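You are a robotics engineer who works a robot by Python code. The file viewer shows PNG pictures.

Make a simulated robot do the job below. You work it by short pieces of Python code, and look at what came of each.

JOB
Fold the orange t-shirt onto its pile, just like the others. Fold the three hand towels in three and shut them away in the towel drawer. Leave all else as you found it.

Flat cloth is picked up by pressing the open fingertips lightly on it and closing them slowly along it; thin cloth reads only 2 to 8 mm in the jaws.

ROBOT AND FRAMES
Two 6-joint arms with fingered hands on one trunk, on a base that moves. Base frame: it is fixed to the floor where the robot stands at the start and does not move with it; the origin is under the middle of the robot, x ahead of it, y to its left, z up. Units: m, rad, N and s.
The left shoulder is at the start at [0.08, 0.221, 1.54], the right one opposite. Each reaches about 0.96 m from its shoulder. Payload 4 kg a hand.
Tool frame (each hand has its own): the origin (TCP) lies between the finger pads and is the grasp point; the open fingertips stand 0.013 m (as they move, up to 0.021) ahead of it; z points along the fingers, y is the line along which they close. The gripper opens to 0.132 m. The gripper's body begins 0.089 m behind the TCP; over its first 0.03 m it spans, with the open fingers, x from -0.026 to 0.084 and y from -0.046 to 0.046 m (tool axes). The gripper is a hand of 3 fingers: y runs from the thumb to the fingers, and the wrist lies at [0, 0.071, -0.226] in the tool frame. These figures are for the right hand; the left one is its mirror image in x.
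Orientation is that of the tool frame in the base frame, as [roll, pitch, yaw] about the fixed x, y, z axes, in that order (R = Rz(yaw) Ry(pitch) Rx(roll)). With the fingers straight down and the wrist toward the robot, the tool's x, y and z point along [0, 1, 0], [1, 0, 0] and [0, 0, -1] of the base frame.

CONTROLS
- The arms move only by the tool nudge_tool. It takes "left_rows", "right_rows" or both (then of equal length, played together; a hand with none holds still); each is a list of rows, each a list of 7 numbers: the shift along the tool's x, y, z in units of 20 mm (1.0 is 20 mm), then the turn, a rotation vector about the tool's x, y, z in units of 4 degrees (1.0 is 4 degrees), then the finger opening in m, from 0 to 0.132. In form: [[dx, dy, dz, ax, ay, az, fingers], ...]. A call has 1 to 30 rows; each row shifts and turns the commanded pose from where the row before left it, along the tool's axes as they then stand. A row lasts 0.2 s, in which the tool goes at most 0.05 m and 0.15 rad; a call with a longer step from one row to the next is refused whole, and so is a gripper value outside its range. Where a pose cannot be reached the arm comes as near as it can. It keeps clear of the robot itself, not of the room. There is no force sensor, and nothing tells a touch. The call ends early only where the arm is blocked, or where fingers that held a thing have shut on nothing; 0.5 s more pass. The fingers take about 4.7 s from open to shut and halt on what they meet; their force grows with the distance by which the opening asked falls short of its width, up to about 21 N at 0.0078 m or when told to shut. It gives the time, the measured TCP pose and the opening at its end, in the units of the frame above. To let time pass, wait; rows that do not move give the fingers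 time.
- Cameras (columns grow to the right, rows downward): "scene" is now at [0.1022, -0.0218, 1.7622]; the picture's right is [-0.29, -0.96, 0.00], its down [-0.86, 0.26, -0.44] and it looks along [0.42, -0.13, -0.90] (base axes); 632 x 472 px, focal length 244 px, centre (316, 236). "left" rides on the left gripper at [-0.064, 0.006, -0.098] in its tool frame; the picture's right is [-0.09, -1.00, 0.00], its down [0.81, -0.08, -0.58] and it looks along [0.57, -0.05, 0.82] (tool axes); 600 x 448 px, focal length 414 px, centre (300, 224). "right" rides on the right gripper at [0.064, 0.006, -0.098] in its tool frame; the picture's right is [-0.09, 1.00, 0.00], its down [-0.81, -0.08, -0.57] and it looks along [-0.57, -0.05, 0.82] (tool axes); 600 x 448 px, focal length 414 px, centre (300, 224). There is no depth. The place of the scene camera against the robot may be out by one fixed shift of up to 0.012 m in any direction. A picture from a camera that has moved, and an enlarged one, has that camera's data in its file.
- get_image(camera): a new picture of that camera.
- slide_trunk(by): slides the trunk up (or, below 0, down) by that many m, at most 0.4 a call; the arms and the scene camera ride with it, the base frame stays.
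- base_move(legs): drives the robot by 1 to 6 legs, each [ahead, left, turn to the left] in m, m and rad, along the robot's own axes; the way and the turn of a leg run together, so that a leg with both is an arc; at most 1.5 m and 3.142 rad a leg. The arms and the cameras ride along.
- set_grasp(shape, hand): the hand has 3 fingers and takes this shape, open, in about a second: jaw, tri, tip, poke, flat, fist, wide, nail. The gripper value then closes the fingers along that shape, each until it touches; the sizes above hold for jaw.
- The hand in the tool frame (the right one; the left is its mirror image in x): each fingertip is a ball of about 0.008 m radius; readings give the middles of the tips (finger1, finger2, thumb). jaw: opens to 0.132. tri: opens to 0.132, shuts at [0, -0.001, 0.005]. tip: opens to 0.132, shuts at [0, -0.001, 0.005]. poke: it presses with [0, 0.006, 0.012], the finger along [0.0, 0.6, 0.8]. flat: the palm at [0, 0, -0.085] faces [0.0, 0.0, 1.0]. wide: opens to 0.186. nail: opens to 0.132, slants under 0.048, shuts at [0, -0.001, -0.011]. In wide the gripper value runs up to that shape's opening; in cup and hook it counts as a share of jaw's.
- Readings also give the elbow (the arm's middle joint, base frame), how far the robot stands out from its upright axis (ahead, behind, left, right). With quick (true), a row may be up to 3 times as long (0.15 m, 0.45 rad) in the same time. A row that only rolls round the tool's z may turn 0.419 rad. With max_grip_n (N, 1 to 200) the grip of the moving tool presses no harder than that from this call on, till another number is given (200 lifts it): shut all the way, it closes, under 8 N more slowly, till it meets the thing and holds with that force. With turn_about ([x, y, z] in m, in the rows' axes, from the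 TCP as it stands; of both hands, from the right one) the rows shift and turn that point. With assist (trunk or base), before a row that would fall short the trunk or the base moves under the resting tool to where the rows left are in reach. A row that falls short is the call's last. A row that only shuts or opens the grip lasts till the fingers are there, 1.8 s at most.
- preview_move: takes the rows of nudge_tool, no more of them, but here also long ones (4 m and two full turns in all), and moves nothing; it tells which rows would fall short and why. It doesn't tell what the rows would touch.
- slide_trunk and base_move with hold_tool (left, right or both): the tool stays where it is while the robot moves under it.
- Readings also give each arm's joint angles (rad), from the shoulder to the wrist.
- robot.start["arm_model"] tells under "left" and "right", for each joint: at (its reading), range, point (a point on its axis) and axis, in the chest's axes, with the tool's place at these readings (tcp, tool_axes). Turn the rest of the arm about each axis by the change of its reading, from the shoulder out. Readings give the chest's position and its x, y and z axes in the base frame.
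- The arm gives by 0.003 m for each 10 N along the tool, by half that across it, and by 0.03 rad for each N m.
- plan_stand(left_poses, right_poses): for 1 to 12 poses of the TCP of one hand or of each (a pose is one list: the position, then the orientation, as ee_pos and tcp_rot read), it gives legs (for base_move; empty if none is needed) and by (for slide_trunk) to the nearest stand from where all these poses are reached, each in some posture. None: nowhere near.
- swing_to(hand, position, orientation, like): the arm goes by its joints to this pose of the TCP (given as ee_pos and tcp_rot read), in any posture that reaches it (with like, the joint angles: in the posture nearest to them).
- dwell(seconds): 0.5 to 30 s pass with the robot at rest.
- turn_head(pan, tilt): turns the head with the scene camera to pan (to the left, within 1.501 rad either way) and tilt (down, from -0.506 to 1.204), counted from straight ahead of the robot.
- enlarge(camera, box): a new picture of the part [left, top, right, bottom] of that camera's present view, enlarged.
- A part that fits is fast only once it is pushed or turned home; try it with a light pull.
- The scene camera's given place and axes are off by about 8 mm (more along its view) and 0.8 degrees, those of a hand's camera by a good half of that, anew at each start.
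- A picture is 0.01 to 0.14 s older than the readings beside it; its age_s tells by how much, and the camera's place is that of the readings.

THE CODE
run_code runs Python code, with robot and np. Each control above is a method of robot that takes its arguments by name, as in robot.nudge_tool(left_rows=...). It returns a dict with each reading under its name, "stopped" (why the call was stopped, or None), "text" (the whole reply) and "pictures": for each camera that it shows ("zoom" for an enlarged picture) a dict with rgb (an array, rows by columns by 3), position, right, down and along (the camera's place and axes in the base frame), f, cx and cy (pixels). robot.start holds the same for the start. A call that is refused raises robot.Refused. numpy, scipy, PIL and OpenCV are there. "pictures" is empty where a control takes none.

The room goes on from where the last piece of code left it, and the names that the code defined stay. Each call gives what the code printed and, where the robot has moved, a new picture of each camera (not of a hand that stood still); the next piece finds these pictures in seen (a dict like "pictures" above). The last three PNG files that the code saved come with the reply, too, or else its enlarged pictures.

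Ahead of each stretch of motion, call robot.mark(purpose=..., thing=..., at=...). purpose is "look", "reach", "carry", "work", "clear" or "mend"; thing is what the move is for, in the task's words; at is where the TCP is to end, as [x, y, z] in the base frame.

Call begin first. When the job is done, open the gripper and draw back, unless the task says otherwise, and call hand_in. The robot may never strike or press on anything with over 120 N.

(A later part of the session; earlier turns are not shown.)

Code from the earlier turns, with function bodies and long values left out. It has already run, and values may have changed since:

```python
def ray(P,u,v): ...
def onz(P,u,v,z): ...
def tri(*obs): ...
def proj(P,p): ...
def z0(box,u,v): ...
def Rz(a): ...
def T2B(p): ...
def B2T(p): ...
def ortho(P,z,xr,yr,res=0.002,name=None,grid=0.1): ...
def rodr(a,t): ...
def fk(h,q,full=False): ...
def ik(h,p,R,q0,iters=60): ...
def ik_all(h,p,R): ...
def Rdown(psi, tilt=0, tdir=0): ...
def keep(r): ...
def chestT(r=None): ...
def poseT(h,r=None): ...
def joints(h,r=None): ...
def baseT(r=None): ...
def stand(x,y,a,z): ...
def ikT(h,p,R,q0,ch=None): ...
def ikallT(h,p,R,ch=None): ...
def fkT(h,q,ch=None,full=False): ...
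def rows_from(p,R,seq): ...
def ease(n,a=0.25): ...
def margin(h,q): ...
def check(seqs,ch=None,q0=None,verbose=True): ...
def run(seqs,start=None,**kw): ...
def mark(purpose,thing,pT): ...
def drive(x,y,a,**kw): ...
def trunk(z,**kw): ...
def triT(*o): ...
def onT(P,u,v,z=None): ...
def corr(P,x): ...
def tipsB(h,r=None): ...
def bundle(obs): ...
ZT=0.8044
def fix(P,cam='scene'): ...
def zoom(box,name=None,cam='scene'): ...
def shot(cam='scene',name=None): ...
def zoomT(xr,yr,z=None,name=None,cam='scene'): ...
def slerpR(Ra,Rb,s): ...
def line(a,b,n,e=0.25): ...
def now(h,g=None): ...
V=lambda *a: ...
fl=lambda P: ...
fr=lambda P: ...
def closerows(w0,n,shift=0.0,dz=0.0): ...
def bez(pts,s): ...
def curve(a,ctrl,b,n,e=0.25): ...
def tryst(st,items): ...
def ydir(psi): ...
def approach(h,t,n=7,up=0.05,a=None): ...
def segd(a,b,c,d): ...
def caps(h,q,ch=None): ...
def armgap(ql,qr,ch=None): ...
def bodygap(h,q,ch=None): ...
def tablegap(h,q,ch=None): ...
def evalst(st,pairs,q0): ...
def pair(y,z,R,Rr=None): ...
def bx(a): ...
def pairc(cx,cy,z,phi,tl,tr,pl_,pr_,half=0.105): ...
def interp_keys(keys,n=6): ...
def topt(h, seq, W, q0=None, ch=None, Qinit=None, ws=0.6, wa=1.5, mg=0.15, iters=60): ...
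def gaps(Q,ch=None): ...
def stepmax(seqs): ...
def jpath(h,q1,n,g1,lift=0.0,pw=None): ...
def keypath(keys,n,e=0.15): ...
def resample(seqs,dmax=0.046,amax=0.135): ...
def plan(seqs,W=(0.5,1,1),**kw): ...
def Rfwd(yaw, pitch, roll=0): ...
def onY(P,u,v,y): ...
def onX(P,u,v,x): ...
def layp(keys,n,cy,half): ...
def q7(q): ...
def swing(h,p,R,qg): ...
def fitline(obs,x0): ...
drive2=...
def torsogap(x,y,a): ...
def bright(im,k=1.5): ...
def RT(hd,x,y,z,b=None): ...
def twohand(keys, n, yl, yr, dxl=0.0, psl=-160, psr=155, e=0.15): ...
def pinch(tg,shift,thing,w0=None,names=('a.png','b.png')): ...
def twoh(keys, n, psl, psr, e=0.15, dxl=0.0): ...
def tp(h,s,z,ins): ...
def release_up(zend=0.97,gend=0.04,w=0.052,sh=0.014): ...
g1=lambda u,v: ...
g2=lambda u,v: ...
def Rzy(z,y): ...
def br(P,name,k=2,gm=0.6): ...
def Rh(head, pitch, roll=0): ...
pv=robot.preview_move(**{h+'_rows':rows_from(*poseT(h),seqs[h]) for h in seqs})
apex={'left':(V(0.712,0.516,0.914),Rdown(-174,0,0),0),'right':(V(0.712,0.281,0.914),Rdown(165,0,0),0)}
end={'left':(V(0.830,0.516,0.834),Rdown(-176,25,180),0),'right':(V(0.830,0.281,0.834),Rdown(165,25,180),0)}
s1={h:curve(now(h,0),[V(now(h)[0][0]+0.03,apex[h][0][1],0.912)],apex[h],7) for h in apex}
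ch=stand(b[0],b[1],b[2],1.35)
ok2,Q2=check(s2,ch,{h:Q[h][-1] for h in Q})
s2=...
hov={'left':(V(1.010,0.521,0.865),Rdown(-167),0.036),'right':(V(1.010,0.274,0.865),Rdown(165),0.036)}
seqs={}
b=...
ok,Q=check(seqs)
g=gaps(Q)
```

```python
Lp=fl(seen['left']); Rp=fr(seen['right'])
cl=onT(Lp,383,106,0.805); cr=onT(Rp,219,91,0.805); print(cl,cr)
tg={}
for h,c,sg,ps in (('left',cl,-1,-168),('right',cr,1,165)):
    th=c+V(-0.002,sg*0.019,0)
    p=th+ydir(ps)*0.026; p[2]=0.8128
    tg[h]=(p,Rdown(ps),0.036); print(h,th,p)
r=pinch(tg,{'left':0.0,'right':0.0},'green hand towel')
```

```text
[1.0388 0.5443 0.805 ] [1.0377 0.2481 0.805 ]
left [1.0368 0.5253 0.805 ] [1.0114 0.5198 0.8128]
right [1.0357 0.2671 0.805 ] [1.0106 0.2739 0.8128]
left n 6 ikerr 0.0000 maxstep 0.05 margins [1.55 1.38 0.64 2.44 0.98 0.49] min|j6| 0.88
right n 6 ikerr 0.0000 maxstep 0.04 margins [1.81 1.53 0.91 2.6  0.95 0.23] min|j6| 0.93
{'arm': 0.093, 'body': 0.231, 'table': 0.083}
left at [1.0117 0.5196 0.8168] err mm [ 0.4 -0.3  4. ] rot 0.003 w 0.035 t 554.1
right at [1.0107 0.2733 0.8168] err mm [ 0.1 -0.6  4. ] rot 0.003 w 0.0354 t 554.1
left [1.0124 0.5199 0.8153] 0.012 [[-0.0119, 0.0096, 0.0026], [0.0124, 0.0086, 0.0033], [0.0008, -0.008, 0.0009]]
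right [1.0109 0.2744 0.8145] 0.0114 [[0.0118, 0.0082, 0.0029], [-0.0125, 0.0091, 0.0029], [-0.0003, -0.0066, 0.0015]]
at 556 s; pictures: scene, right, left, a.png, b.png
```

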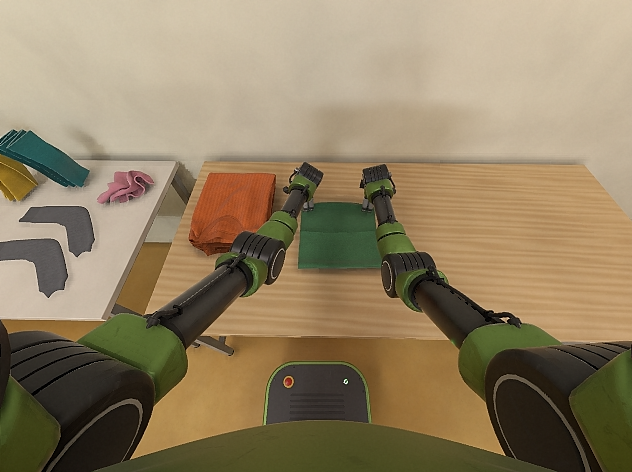

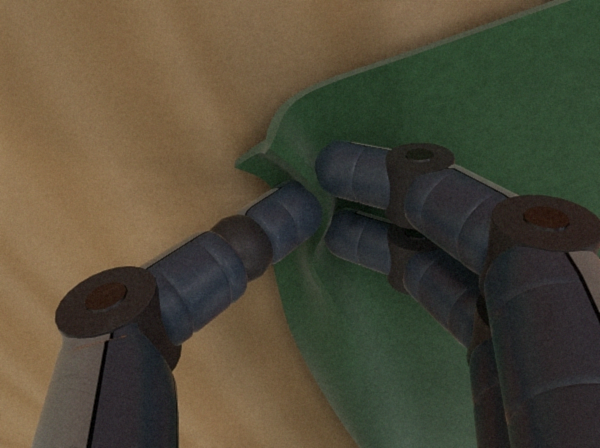

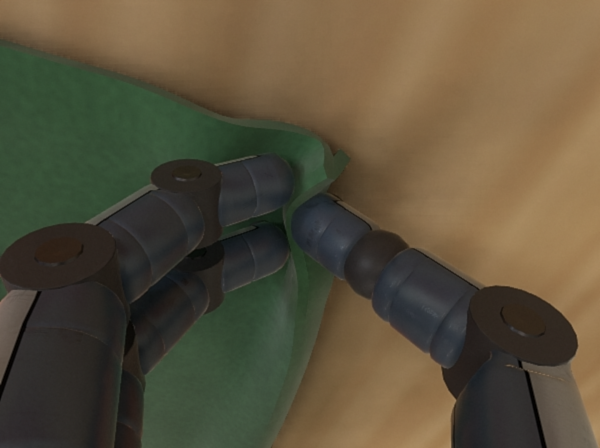

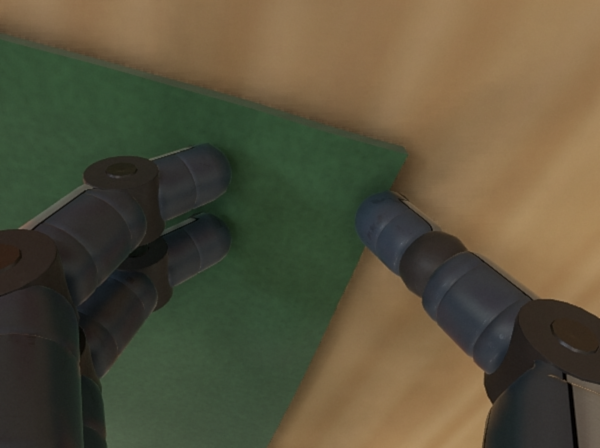

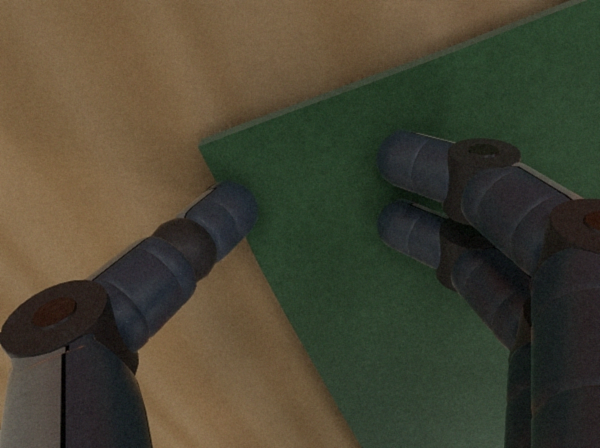

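```python
end={'left':(V(0.783,0.519,0.838),Rdown(-170,25,0),0),'right':(V(0.783,0.275,0.838),Rdown(165,25,0),0)}
seqs={}
for h in ('left','right'):
    a=now(h,0); e=end[h][0]; zc=0.94
    c1=a[0]+(e-a[0])*0.12; c1[2]=zc; c2=a[0]+(e-a[0])*0.85; c2[2]=zc
    seqs[h]=curve(a,[c1,c2],end[h],14)
ok,Q=check(seqs); g=gaps(Q); print(g,stepmax(seqs))
pv=robot.preview_move(**{h+'_rows':rows_from(*poseT(h),seqs[h]) for h in seqs}); print(pv['text'][:22])
if ok and g['arm']>0.015 and pv['text'].startswith('every row'):
    mark('work','green hand towel',end['left'][0]); r=run(seqs)
    Z=zoomT((0.62,1.12),(0.17,0.63),name='z.png'); ortho(Z,0.812,(0.62,1.12),(0.15,0.65),0.001,'o.png',0.05)
```

```text
left n 14 ikerr 0.0000 maxstep 0.18 margins [1.27 1.04 0.63 2.06 0.8  0.44] min|j6| 0.91
right n 14 ikerr 0.0000 maxstep 0.16 margins [1.73 0.89 0.48 2.4  0.84 0.23] min|j6| 0.73
{'arm': 0.091, 'body': 0.017, 'table': 0.089} [0.0268 0.038 ]
every row is in reach

left at [0.7816 0.52   0.8369] err mm [-1.4  1.  -1.1] rot 0.006 w 0.0096 t 559.9
right at [0.7818 0.2734 0.8358] err mm [-1.2 -1.6 -2.2] rot 0.009 w 0.0096 t 559.9
at 560 s; pictures: scene, right, left, z.png, o.png
```

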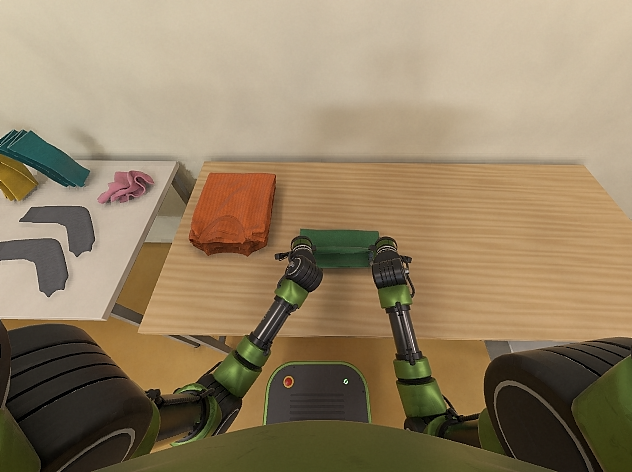

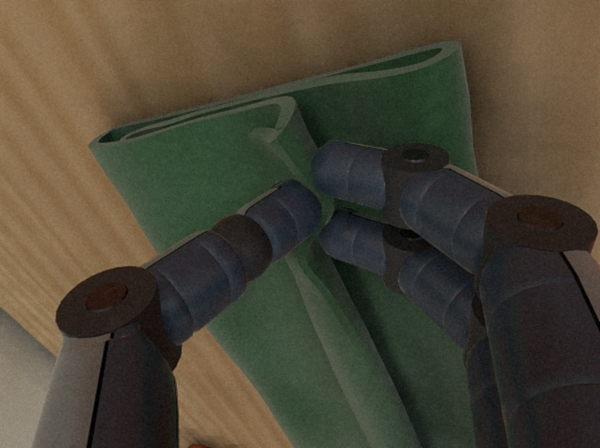

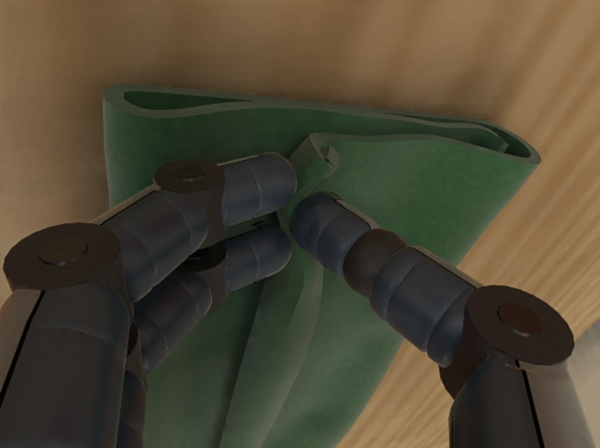

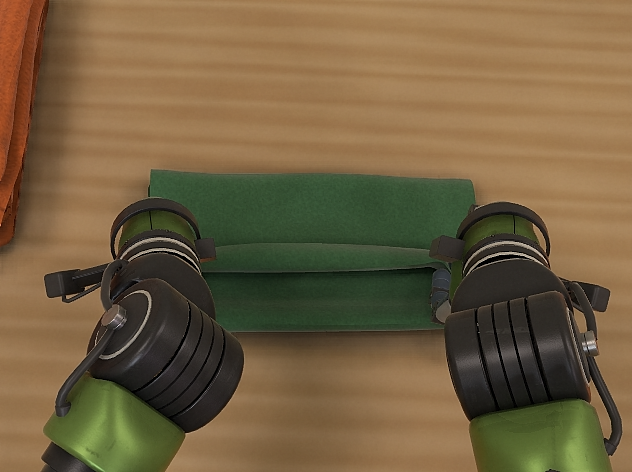

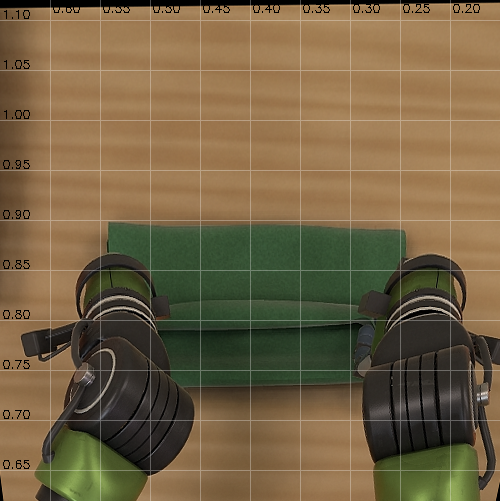

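```python
hov={'left':(V(0.757,0.503,0.868),Rdown(-176),0.052),'right':(V(0.757,0.289,0.868),Rdown(168),0.052)}
seqs={}
for h in ('left','right'):
    a=now(h)
    b=(a[0]+V(-0.016,0,0.003),a[1],0.036)
    s=[(a[0]+(b[0]-a[0])*k/5,a[1],a[2]+(0.036-a[2])*k/5) for k in range(1,6)]
    s+=curve(b,[b[0]+V(-0.035,0,0.008)],hov[h],6)
    seqs[h]=s
ok,Q=check(seqs); g=gaps(Q); print(g,stepmax(seqs))
if ok and g['arm']>0.015:
    mark('reach','green hand towel',hov['left'][0]); r=run(seqs)
    Z=zoomT((0.62,1.12),(0.17,0.63),name='z.png')
```

```text
left n 11 ikerr 0.0000 maxstep 0.11 margins [1.25 1.01 0.57 2.06 0.59 0.39] min|j6| 0.96
right n 11 ikerr 0.0000 maxstep 0.14 margins [1.73 0.85 0.43 2.41 0.63 0.19] min|j6| 0.72
{'arm': 0.074, 'body': 0.015, 'table': 0.088} [0.0099 0.0893]
left at [0.7571 0.5039 0.8687] err mm [0.1 0.9 0.7] rot 0.005 w 0.0516 t 563.0
right at [0.7571 0.2893 0.8681] err mm [0.1 0.3 0.1] rot 0.005 w 0.052 t 563.0
at 563 s; pictures: scene, right, left, z.png
```

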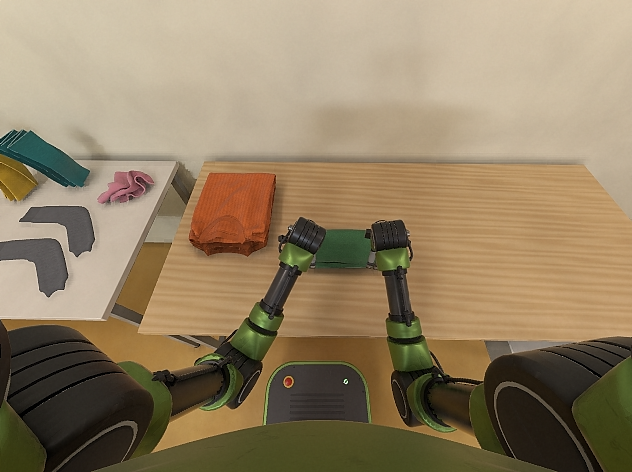

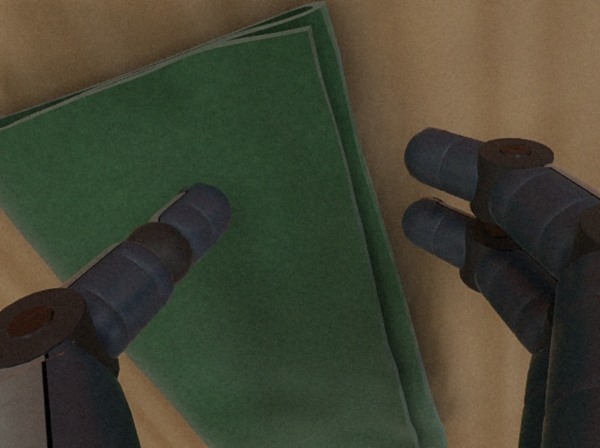

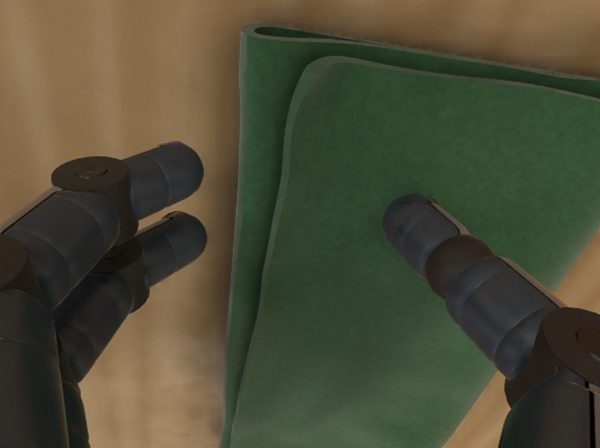

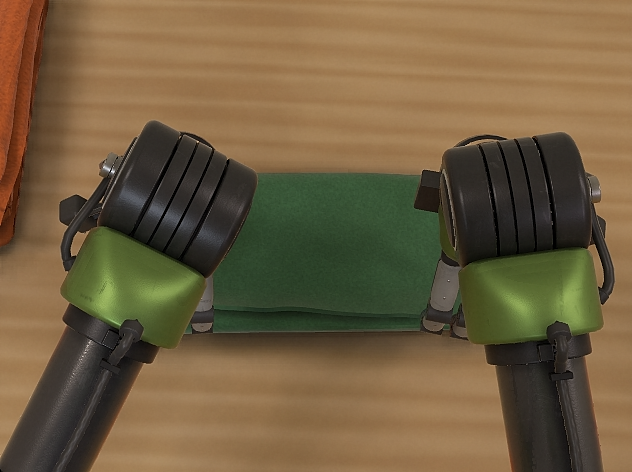

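```python
Lp=fl(seen['left']); Rp=fr(seen['right'])
for P,pts in ((Lp,[(242,28),(239,110),(233,230),(320,60),(287,130)]),(Rp,[(325,3),(347,90),(377,200),(311,28),(343,140)])):
    print([onT(P,*uv,0.812) for uv in pts])
Za=zoom([220,10,460,190],None,'left'); br(Za,'l2.png',1.5,0.5)
```

```text
[array([0.7336, 0.5417, 0.812 ]), array([0.7347, 0.5127, 0.812 ]), array([0.7361, 0.4552, 0.812 ]), array([0.762 , 0.5355, 0.812 ]), array([0.754 , 0.5075, 0.812 ])]
[array([0.7393, 0.2464, 0.812 ]), array([0.7393, 0.2769, 0.812 ]), array([0.7384, 0.3282, 0.812 ]), array([0.746 , 0.2523, 0.812 ]), array([0.7457, 0.296 , 0.812 ])]
at 563 s; pictures: l2.png
```

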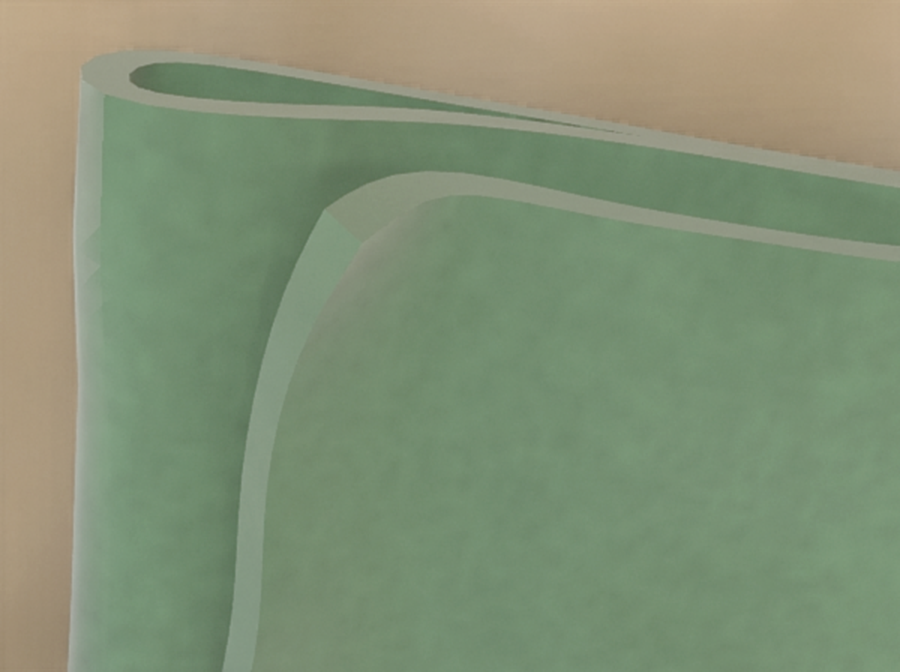

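```python
tg={'left':(V(0.761,0.502,0.8148),Rdown(-177),0.052),'right':(V(0.764,0.289,0.8148),Rdown(169),0.052)}
r=pinch(tg,{'left':-0.013,'right':-0.013},'green hand towel')
```

```text
left n 6 ikerr 0.0000 maxstep 0.04 margins [1.35 1.22 0.66 2.5  0.62 0.39] min|j6| 1.26
right n 6 ikerr 0.0000 maxstep 0.04 margins [1.73 1.09 0.52 2.63 0.66 0.19] min|j6| 1.21
{'arm': 0.076, 'body': 0.043, 'table': 0.085}
left at [0.7618 0.5016 0.8189] err mm [ 0.8 -0.4  4.1] rot 0.013 w 0.0516 t 564.7
right at [0.7649 0.2884 0.8191] err mm [ 0.9 -0.6  4.3] rot 0.014 w 0.052 t 564.7
left [0.7731 0.5014 0.8174] 0.0164 [[-0.012, 0.0136, 0.0046], [0.0116, 0.0141, 0.0039], [0.0, -0.0102, 0.0011]]
right [0.7772 0.2864 0.8176] 0.0172 [[0.0121, 0.0133, 0.0026], [-0.0127, 0.013, 0.0037], [0.0006, -0.0083, -0.0001]]
at 568 s; pictures: scene, right, left, a.png, b.png
```

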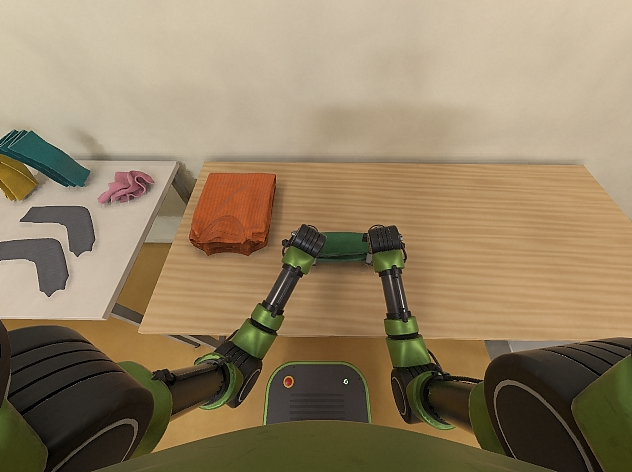

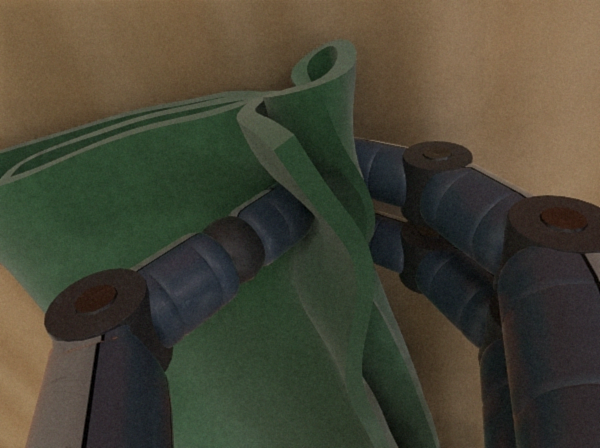

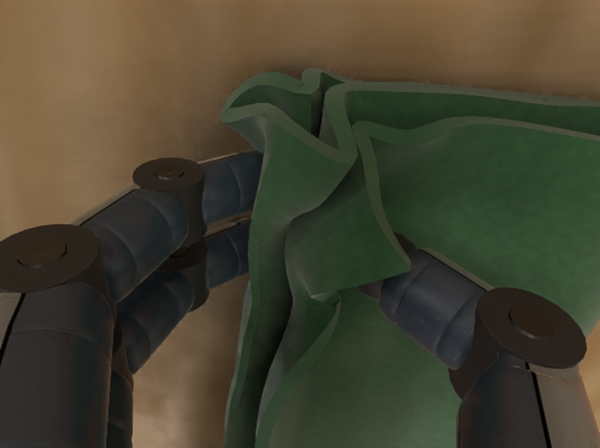

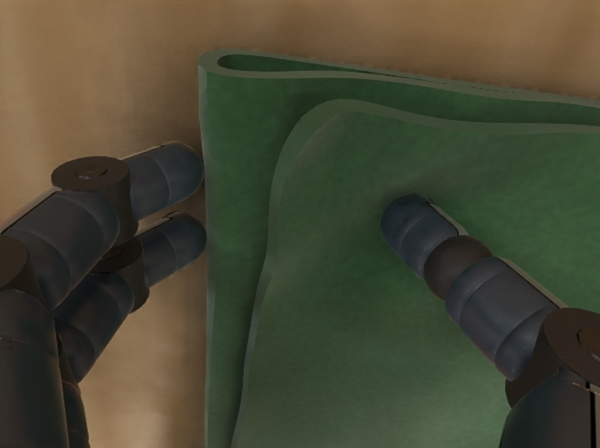

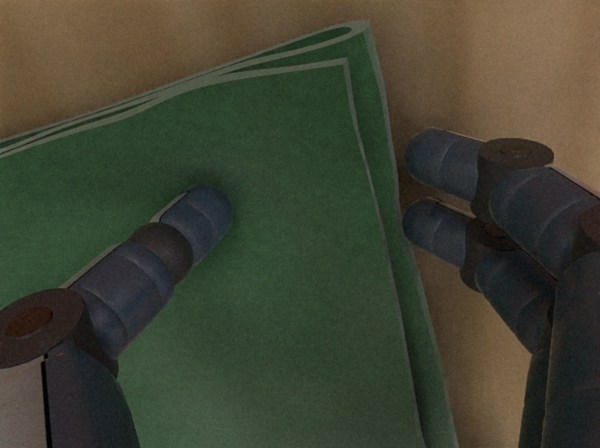

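```python
seqs={'left':curve(now('left',0),[V(0.785,0.502,0.90)],(V(0.79,0.532,0.985),Rdown(-174,10,0),0),9),
      'right':curve(now('right',0),[V(0.787,0.287,0.90)],(V(0.79,0.317,0.985),Rdown(169,10,0),0),9)}
ok,Q=check(seqs); g=gaps(Q); print(g,stepmax(seqs))
if ok and g['arm']>0.015:
    mark('carry','green hand towel',seqs['left'][-1][0]); r=run(seqs)
    Z=zoom([256,160,416,280],'z.png')
```

```text
left n 9 ikerr 0.0000 maxstep 0.05 margins [1.36 1.25 0.43 2.46 0.48 0.27] min|j6| 1.27
right n 9 ikerr 0.0000 maxstep 0.05 margins [1.65 1.13 0.32 2.57 0.49 0.18] min|j6| 1.22
{'arm': 0.074, 'body': 0.051, 'table': 0.096} [0.0233 0.0242]
left at [0.7916 0.5314 0.9815] err mm [ 1.6 -0.6 -3.5] rot 0.009 w 0.015 t 570.2
right at [0.7902 0.317  0.9822] err mm [ 0.2 -0.  -2.8] rot 0.005 w 0.0136 t 570.2
at 570 s; pictures: scene, right, left, z.png
```

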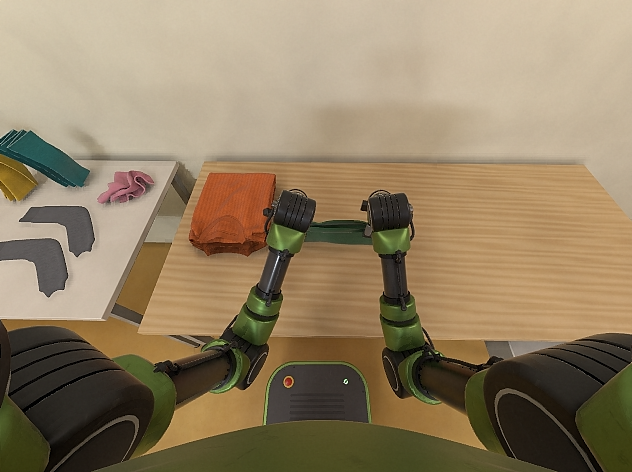

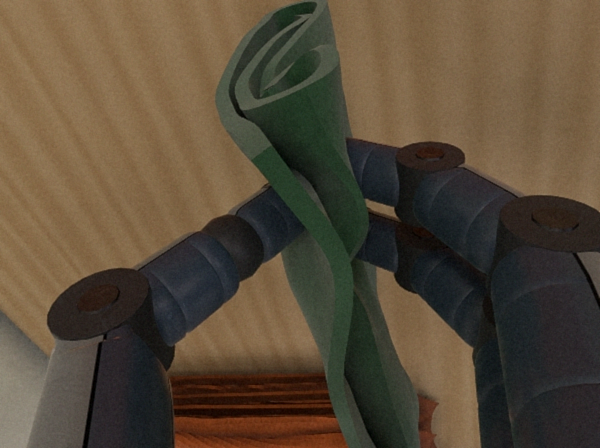

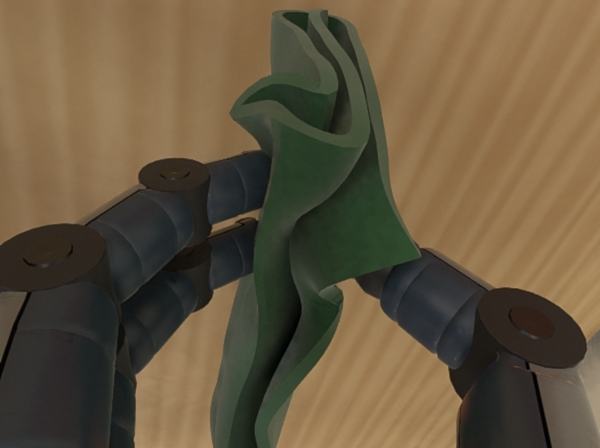

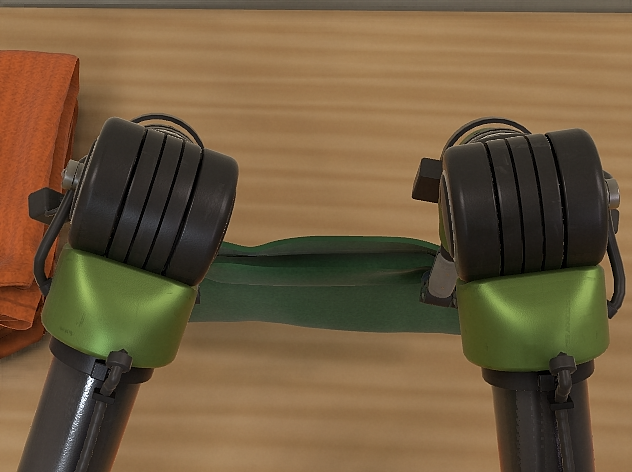

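```python
Zp=zoom([170,155,300,270],'p.png')
mark('carry','green hand towel',V(0.40,-0.31,0.985))
r=drive2([(-0.09,0.18,0),(-0.13,-0.362,0)])
print(r['stopped'],poseT('left')[0],poseT('right')[0],r['left_gripper_width'],r['right_gripper_width'],chestT()[0])
Z=zoom([230,180,430,350],'z.png')
```

```text
base [-0.1135 -0.3548  0.3229] [0.58, 0.29, 0.32, 0.3]
None [ 0.4127 -0.2956  0.9813] [ 0.4103 -0.5102  0.9822] 0.015 0.0136 [-0.1133 -0.3534  1.3511]
at 578 s; pictures: scene, right, left, p.png, z.png
```

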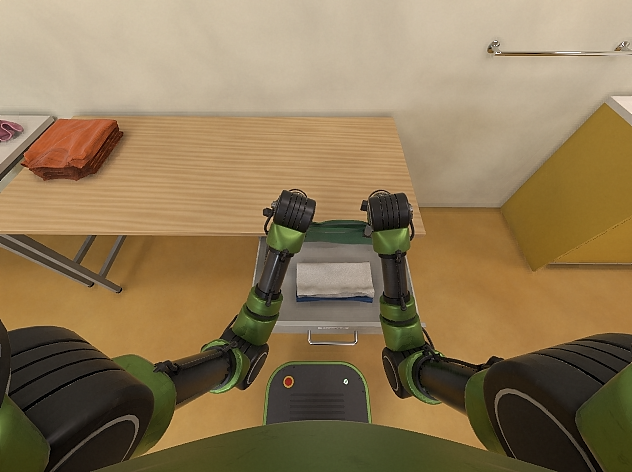

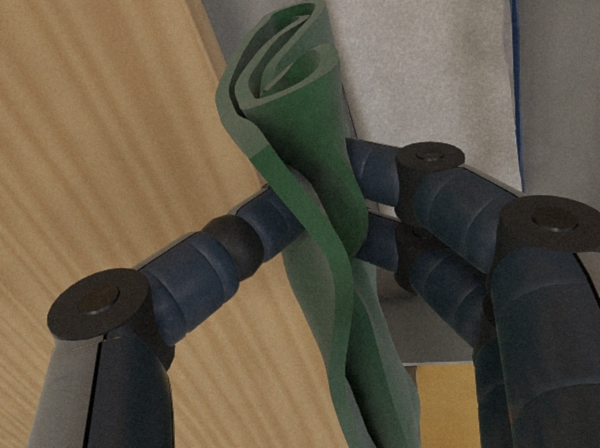

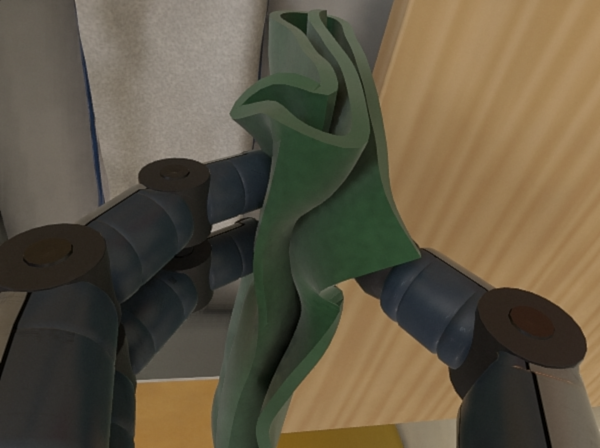

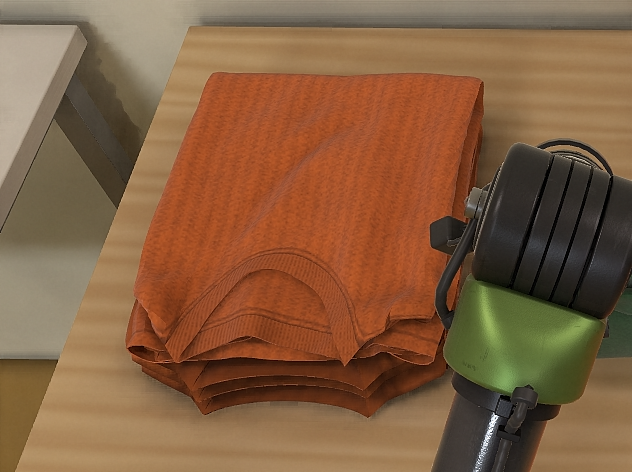

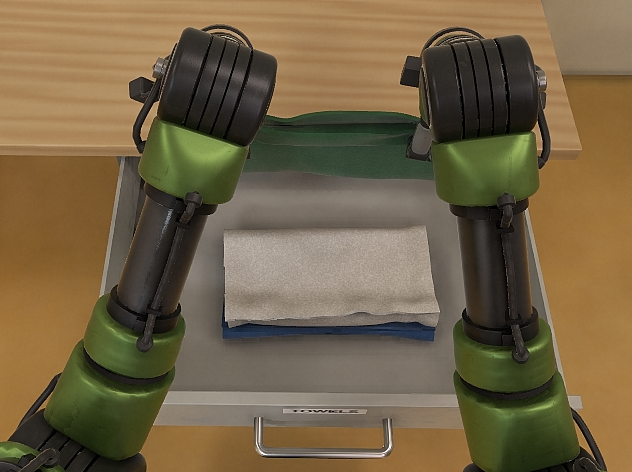

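```python
print([onT(Z,*uv,0.686) for uv in [(224,230),(425,225),(228,326),(438,326)]])
yl,yr=-0.310,-0.525
seqs=twohand([(0.411,0.982,10),(0.416,0.895,18),(0.408,0.823,22),(0.379,0.773,22),(0.344,0.734,16),(0.324,0.713,10)],15,yl,yr,0,psl=-174,psr=169)
ok,Q=check(seqs); g=gaps(Q); print(g,stepmax(seqs))
pv=robot.preview_move(**{h+'_rows':rows_from(*poseT(h),seqs[h]) for h in seqs}); print(pv['text'][:22])
if ok and g['arm']>0.015 and pv['text'].startswith('every row'):
    mark('carry','green hand towel',V(0.324,yl,0.713)); r=run(seqs)
    Z=zoom([230,180,430,350],'z.png')
```

```text
[array([ 0.4366, -0.2685,  0.686 ]), array([ 0.4467, -0.5646,  0.686 ]), array([ 0.2924, -0.2809,  0.686 ]), array([ 0.2942, -0.5652,  0.686 ])]
left n 15 ikerr 0.0000 maxstep 0.10 margins [1.23 0.97 0.44 2.02 0.52 0.3 ] min|j6| 0.85
right n 15 ikerr 0.0000 maxstep 0.12 margins [1.63 0.83 0.33 2.28 0.54 0.19] min|j6| 0.63
{'arm': 0.074, 'body': 0.021, 'table': 0.154} [0.0232 0.0632]
every row is in reach

left at [ 0.3238 -0.3122  0.7134] err mm [-0.2 -2.2  0.4] rot 0.002 w 0.015 t 581.9
right at [ 0.3248 -0.526   0.7131] err mm [ 0.8 -1.   0.1] rot 0.007 w 0.013 t 581.9
at 582 s; pictures: scene, right, left, z.png
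```

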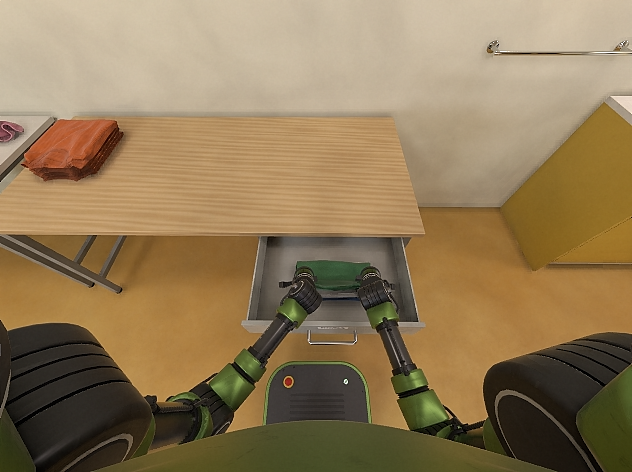

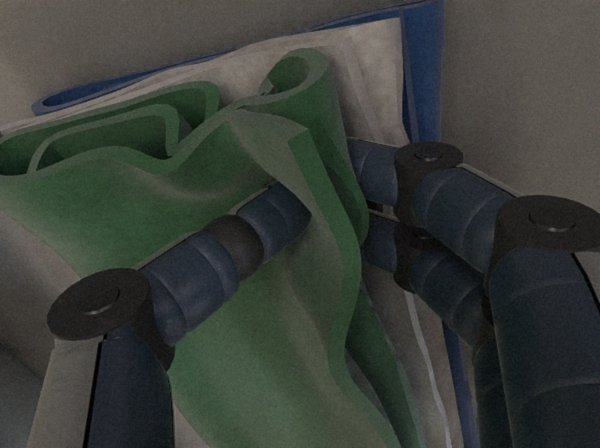

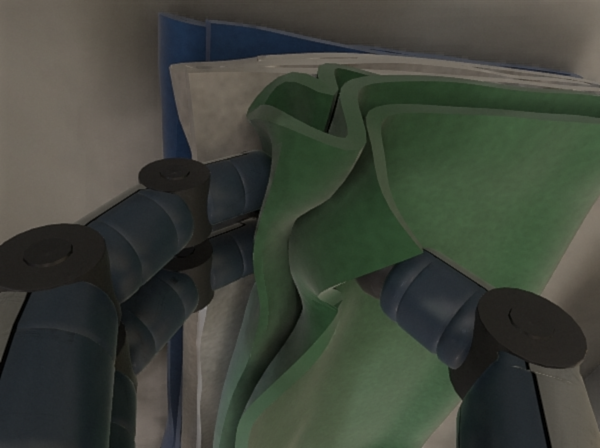

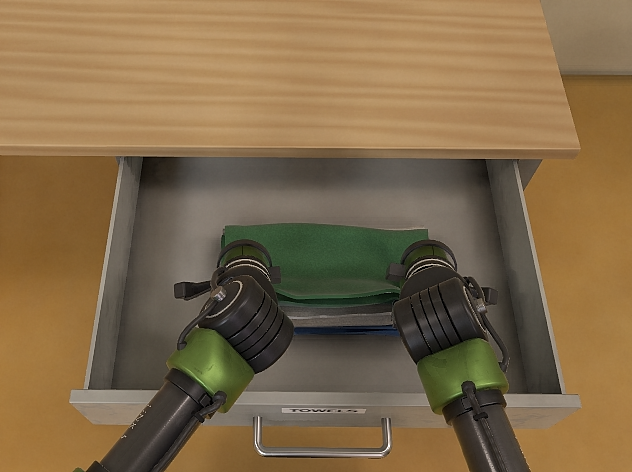

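```python
seqs=release_up(zend=0.96,gend=0.04,w=0.052,sh=0.017)
ok,Q=check(seqs); print(gaps(Q),stepmax(seqs))
pv=robot.preview_move(**{h+'_rows':rows_from(*poseT(h),seqs[h]) for h in seqs}); print(pv['text'][:22])
if ok and pv['text'].startswith('every row'):
    mark('clear','green hand towel',seqs['left'][-1][0]); r=run(seqs)
    Z=zoom([280,240,390,322],'z.png')
```

```text
left n 17 ikerr 0.0000 maxstep 0.08 margins [1.18 0.93 0.25 2.16 0.47 0.36] min|j6| 0.93
right n 17 ikerr 0.0000 maxstep 0.10 margins [1.6  0.77 0.12 2.38 0.56 0.15] min|j6| 0.73
{'arm': 0.07, 'body': 0.02, 'table': 0.175} [0.0301 0.    ]
every row is in reach

left at [ 0.3306 -0.2916  0.9593] err mm [ 0.6  0.6 -0.7] rot 0.001 w 0.0404 t 586.6
right at [ 0.3292 -0.5454  0.9593] err mm [-0.8  0.6 -0.7] rot 0.001 w 0.0384 t 586.6
at 587 s; pictures: scene, right, left, z.png
```

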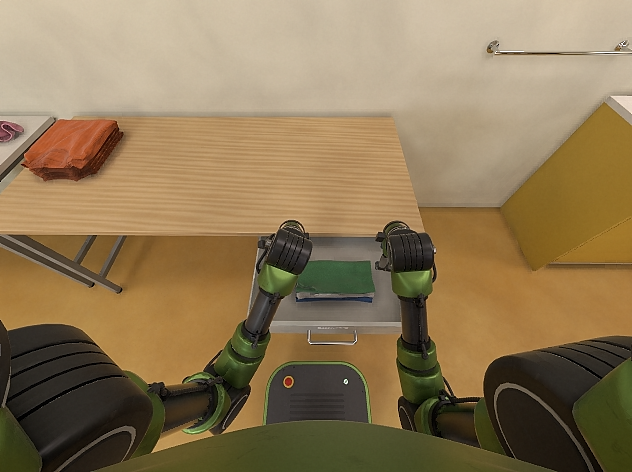

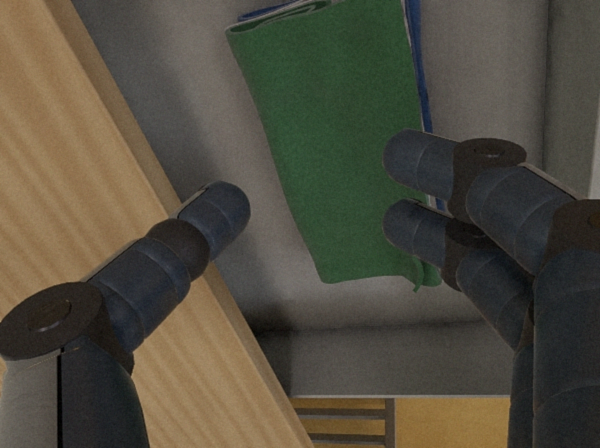

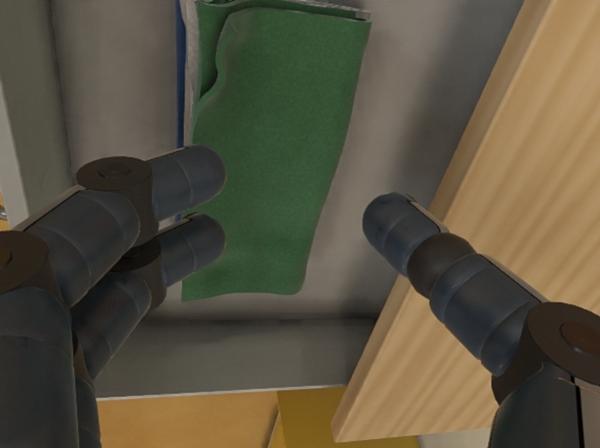

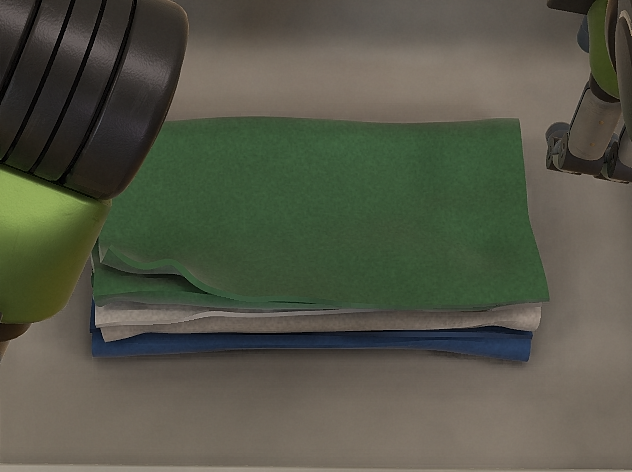

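```python
Lp=fl(seen['left']); Rp=fr(seen['right'])
print('curl',triT((Rp,417,291),(Z,107,248)))
print('far left',triT((Rp,320,281),(Lp,371,20)),'far right',triT((Rp,227,31),(Z,518,118),(Lp,301,291)),'near right',triT((Lp,182,301),(Z,549,301)))
print([onT(Z,*uv,0.703) for uv in [(170,120),(518,118),(95,303),(549,301),(320,120),(320,310)]])
Za=zoom([215,0,435,120],None,'right'); br(Za,'r2.png',1.6,0.5)
Zb=zoom([170,0,390,120],None,'left'); br(Zb,'l2.png',1.6,0.5)
Zc=zoom([300,220,460,320],None,'right'); br(Zc,'r3.png',1.4,0.5)
```

```text
curl (array([ 0.3234, -0.2861,  0.7485]), array([0.0006, 0.0006]))
far left (array([ 0.436 , -0.2707,  0.7049]), array([0.001, 0.001])) far right (array([ 0.4327, -0.5633,  0.7189]), array([0.0008, 0.0013, 0.0008])) near right (array([ 0.2975, -0.5638,  0.7346]), array([0.0015, 0.0015]))
[array([ 0.4374, -0.3222,  0.703 ]), array([ 0.4402, -0.5659,  0.703 ]), array([ 0.3045, -0.2762,  0.703 ]), array([ 0.3075, -0.5709,  0.703 ]), array([ 0.4379, -0.4272,  0.703 ]), array([ 0.3006, -0.422 ,  0.703 ])]
at 587 s; pictures: r2.png, l2.png, r3.png
```

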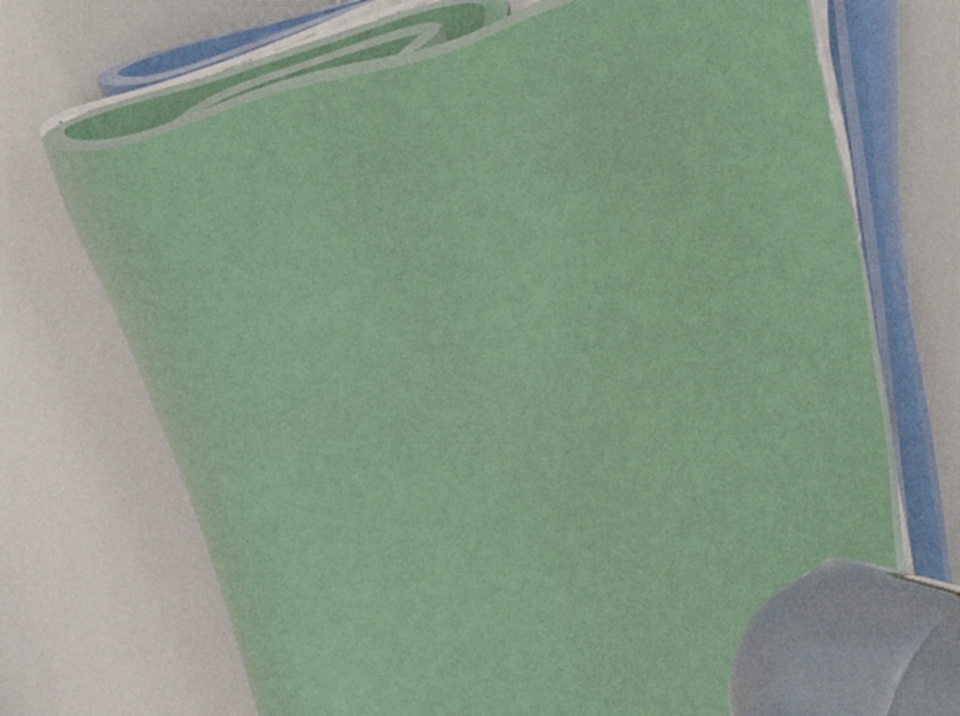

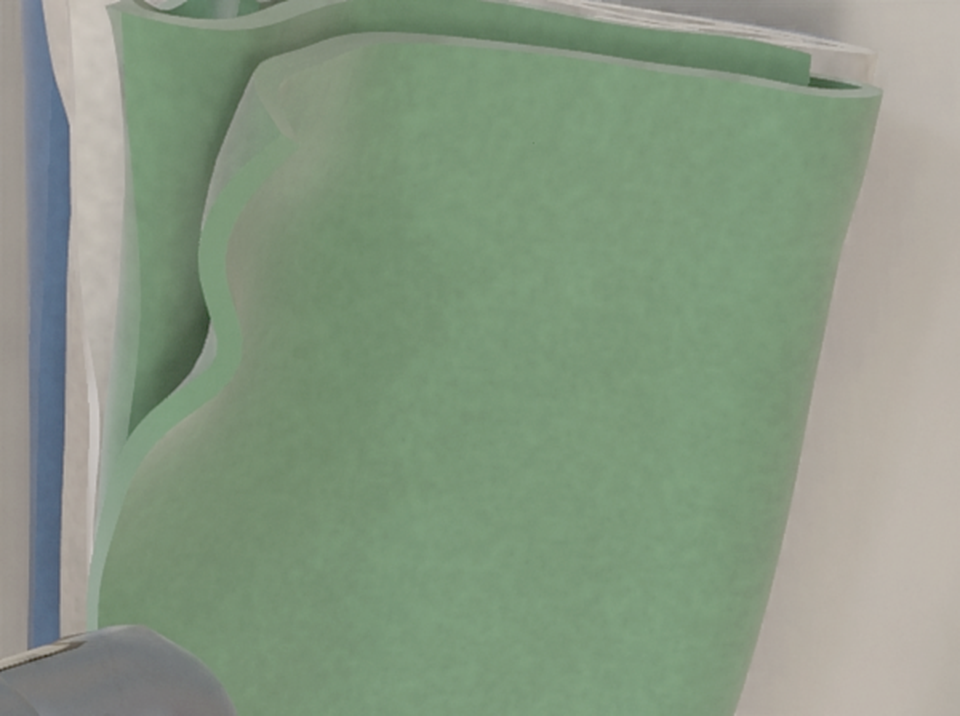

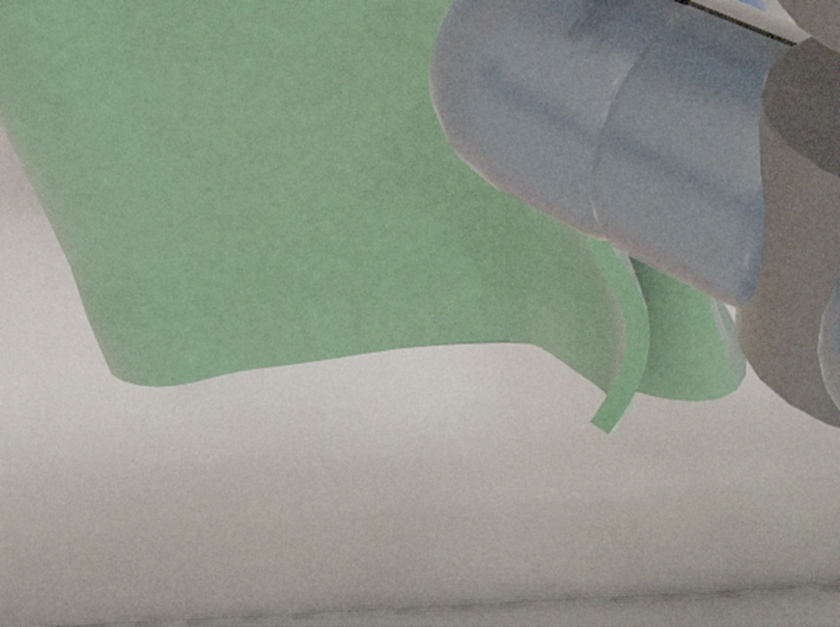

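```python
t=(V(0.35,-0.655,0.84),Rdown(150,5,0),0.05)
seqs={'right':line(now('right'),t,7)}
ok,Q=check(seqs); g=gaps(Q); print(g,stepmax(seqs))
pv=robot.preview_move(right_rows=rows_from(*poseT('right'),seqs['right'])); print(pv['text'][:22])
if ok and pv['text'].startswith('every row'):
    mark('look','green hand towel',t[0]); r=run(seqs); br(seen['right'] if False else shot('right'),'r2.png',1.8,0.5)
```

```text
right n 7 ikerr 0.0000 maxstep 0.07 margins [1.72 0.96 0.14 2.61 0.59 0.16] min|j6| 1.19
{'arm': 0.122, 'body': 0.017, 'table': 0.205} [0.0278 0.0588]
every row is in reach

right at [ 0.3496 -0.6557  0.8406] err mm [-0.4 -0.7  0.6] rot 0.004 w 0.0484 t 588.5
at 588 s; pictures: scene, right, r2.png
```

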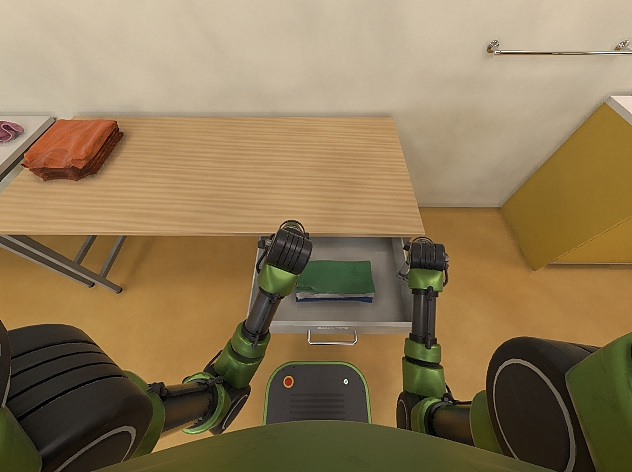

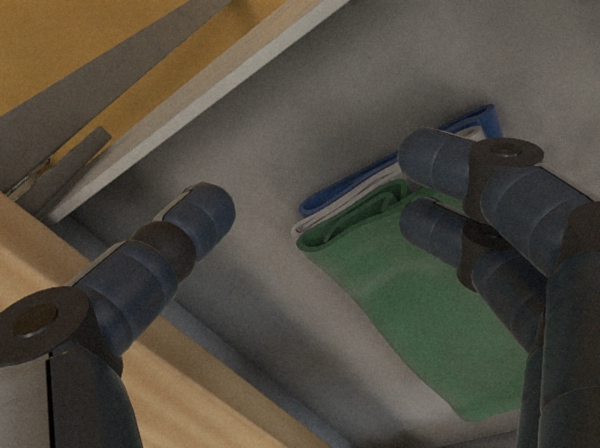

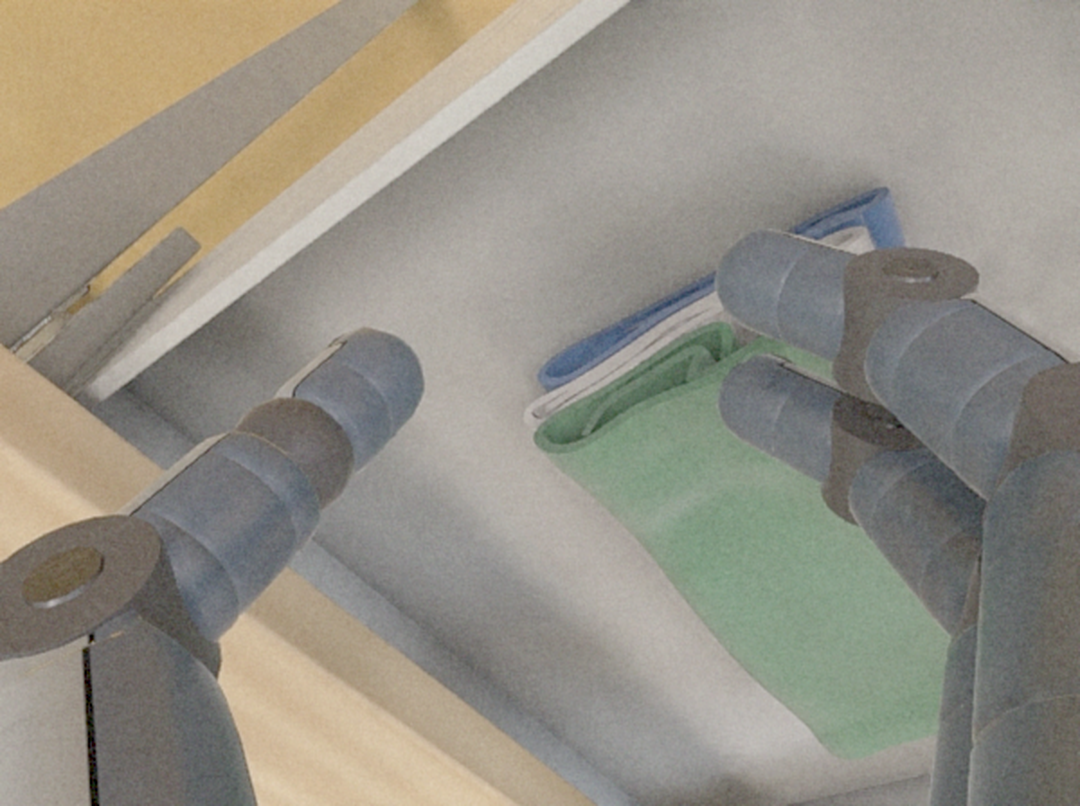

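```python
Za=zoom([290,140,470,275],None,'right'); br(Za,'r2.png',1.8,0.5)
Zs=zoom([335,255,385,310]); br(Zs,'z.png',1.8,0.55)
Zb=zoom([165,180,325,320],None,'left'); br(Zb,'l2.png',1.5,0.5)
```

```text
at 588 s; pictures: r2.png, z.png, l2.png
```

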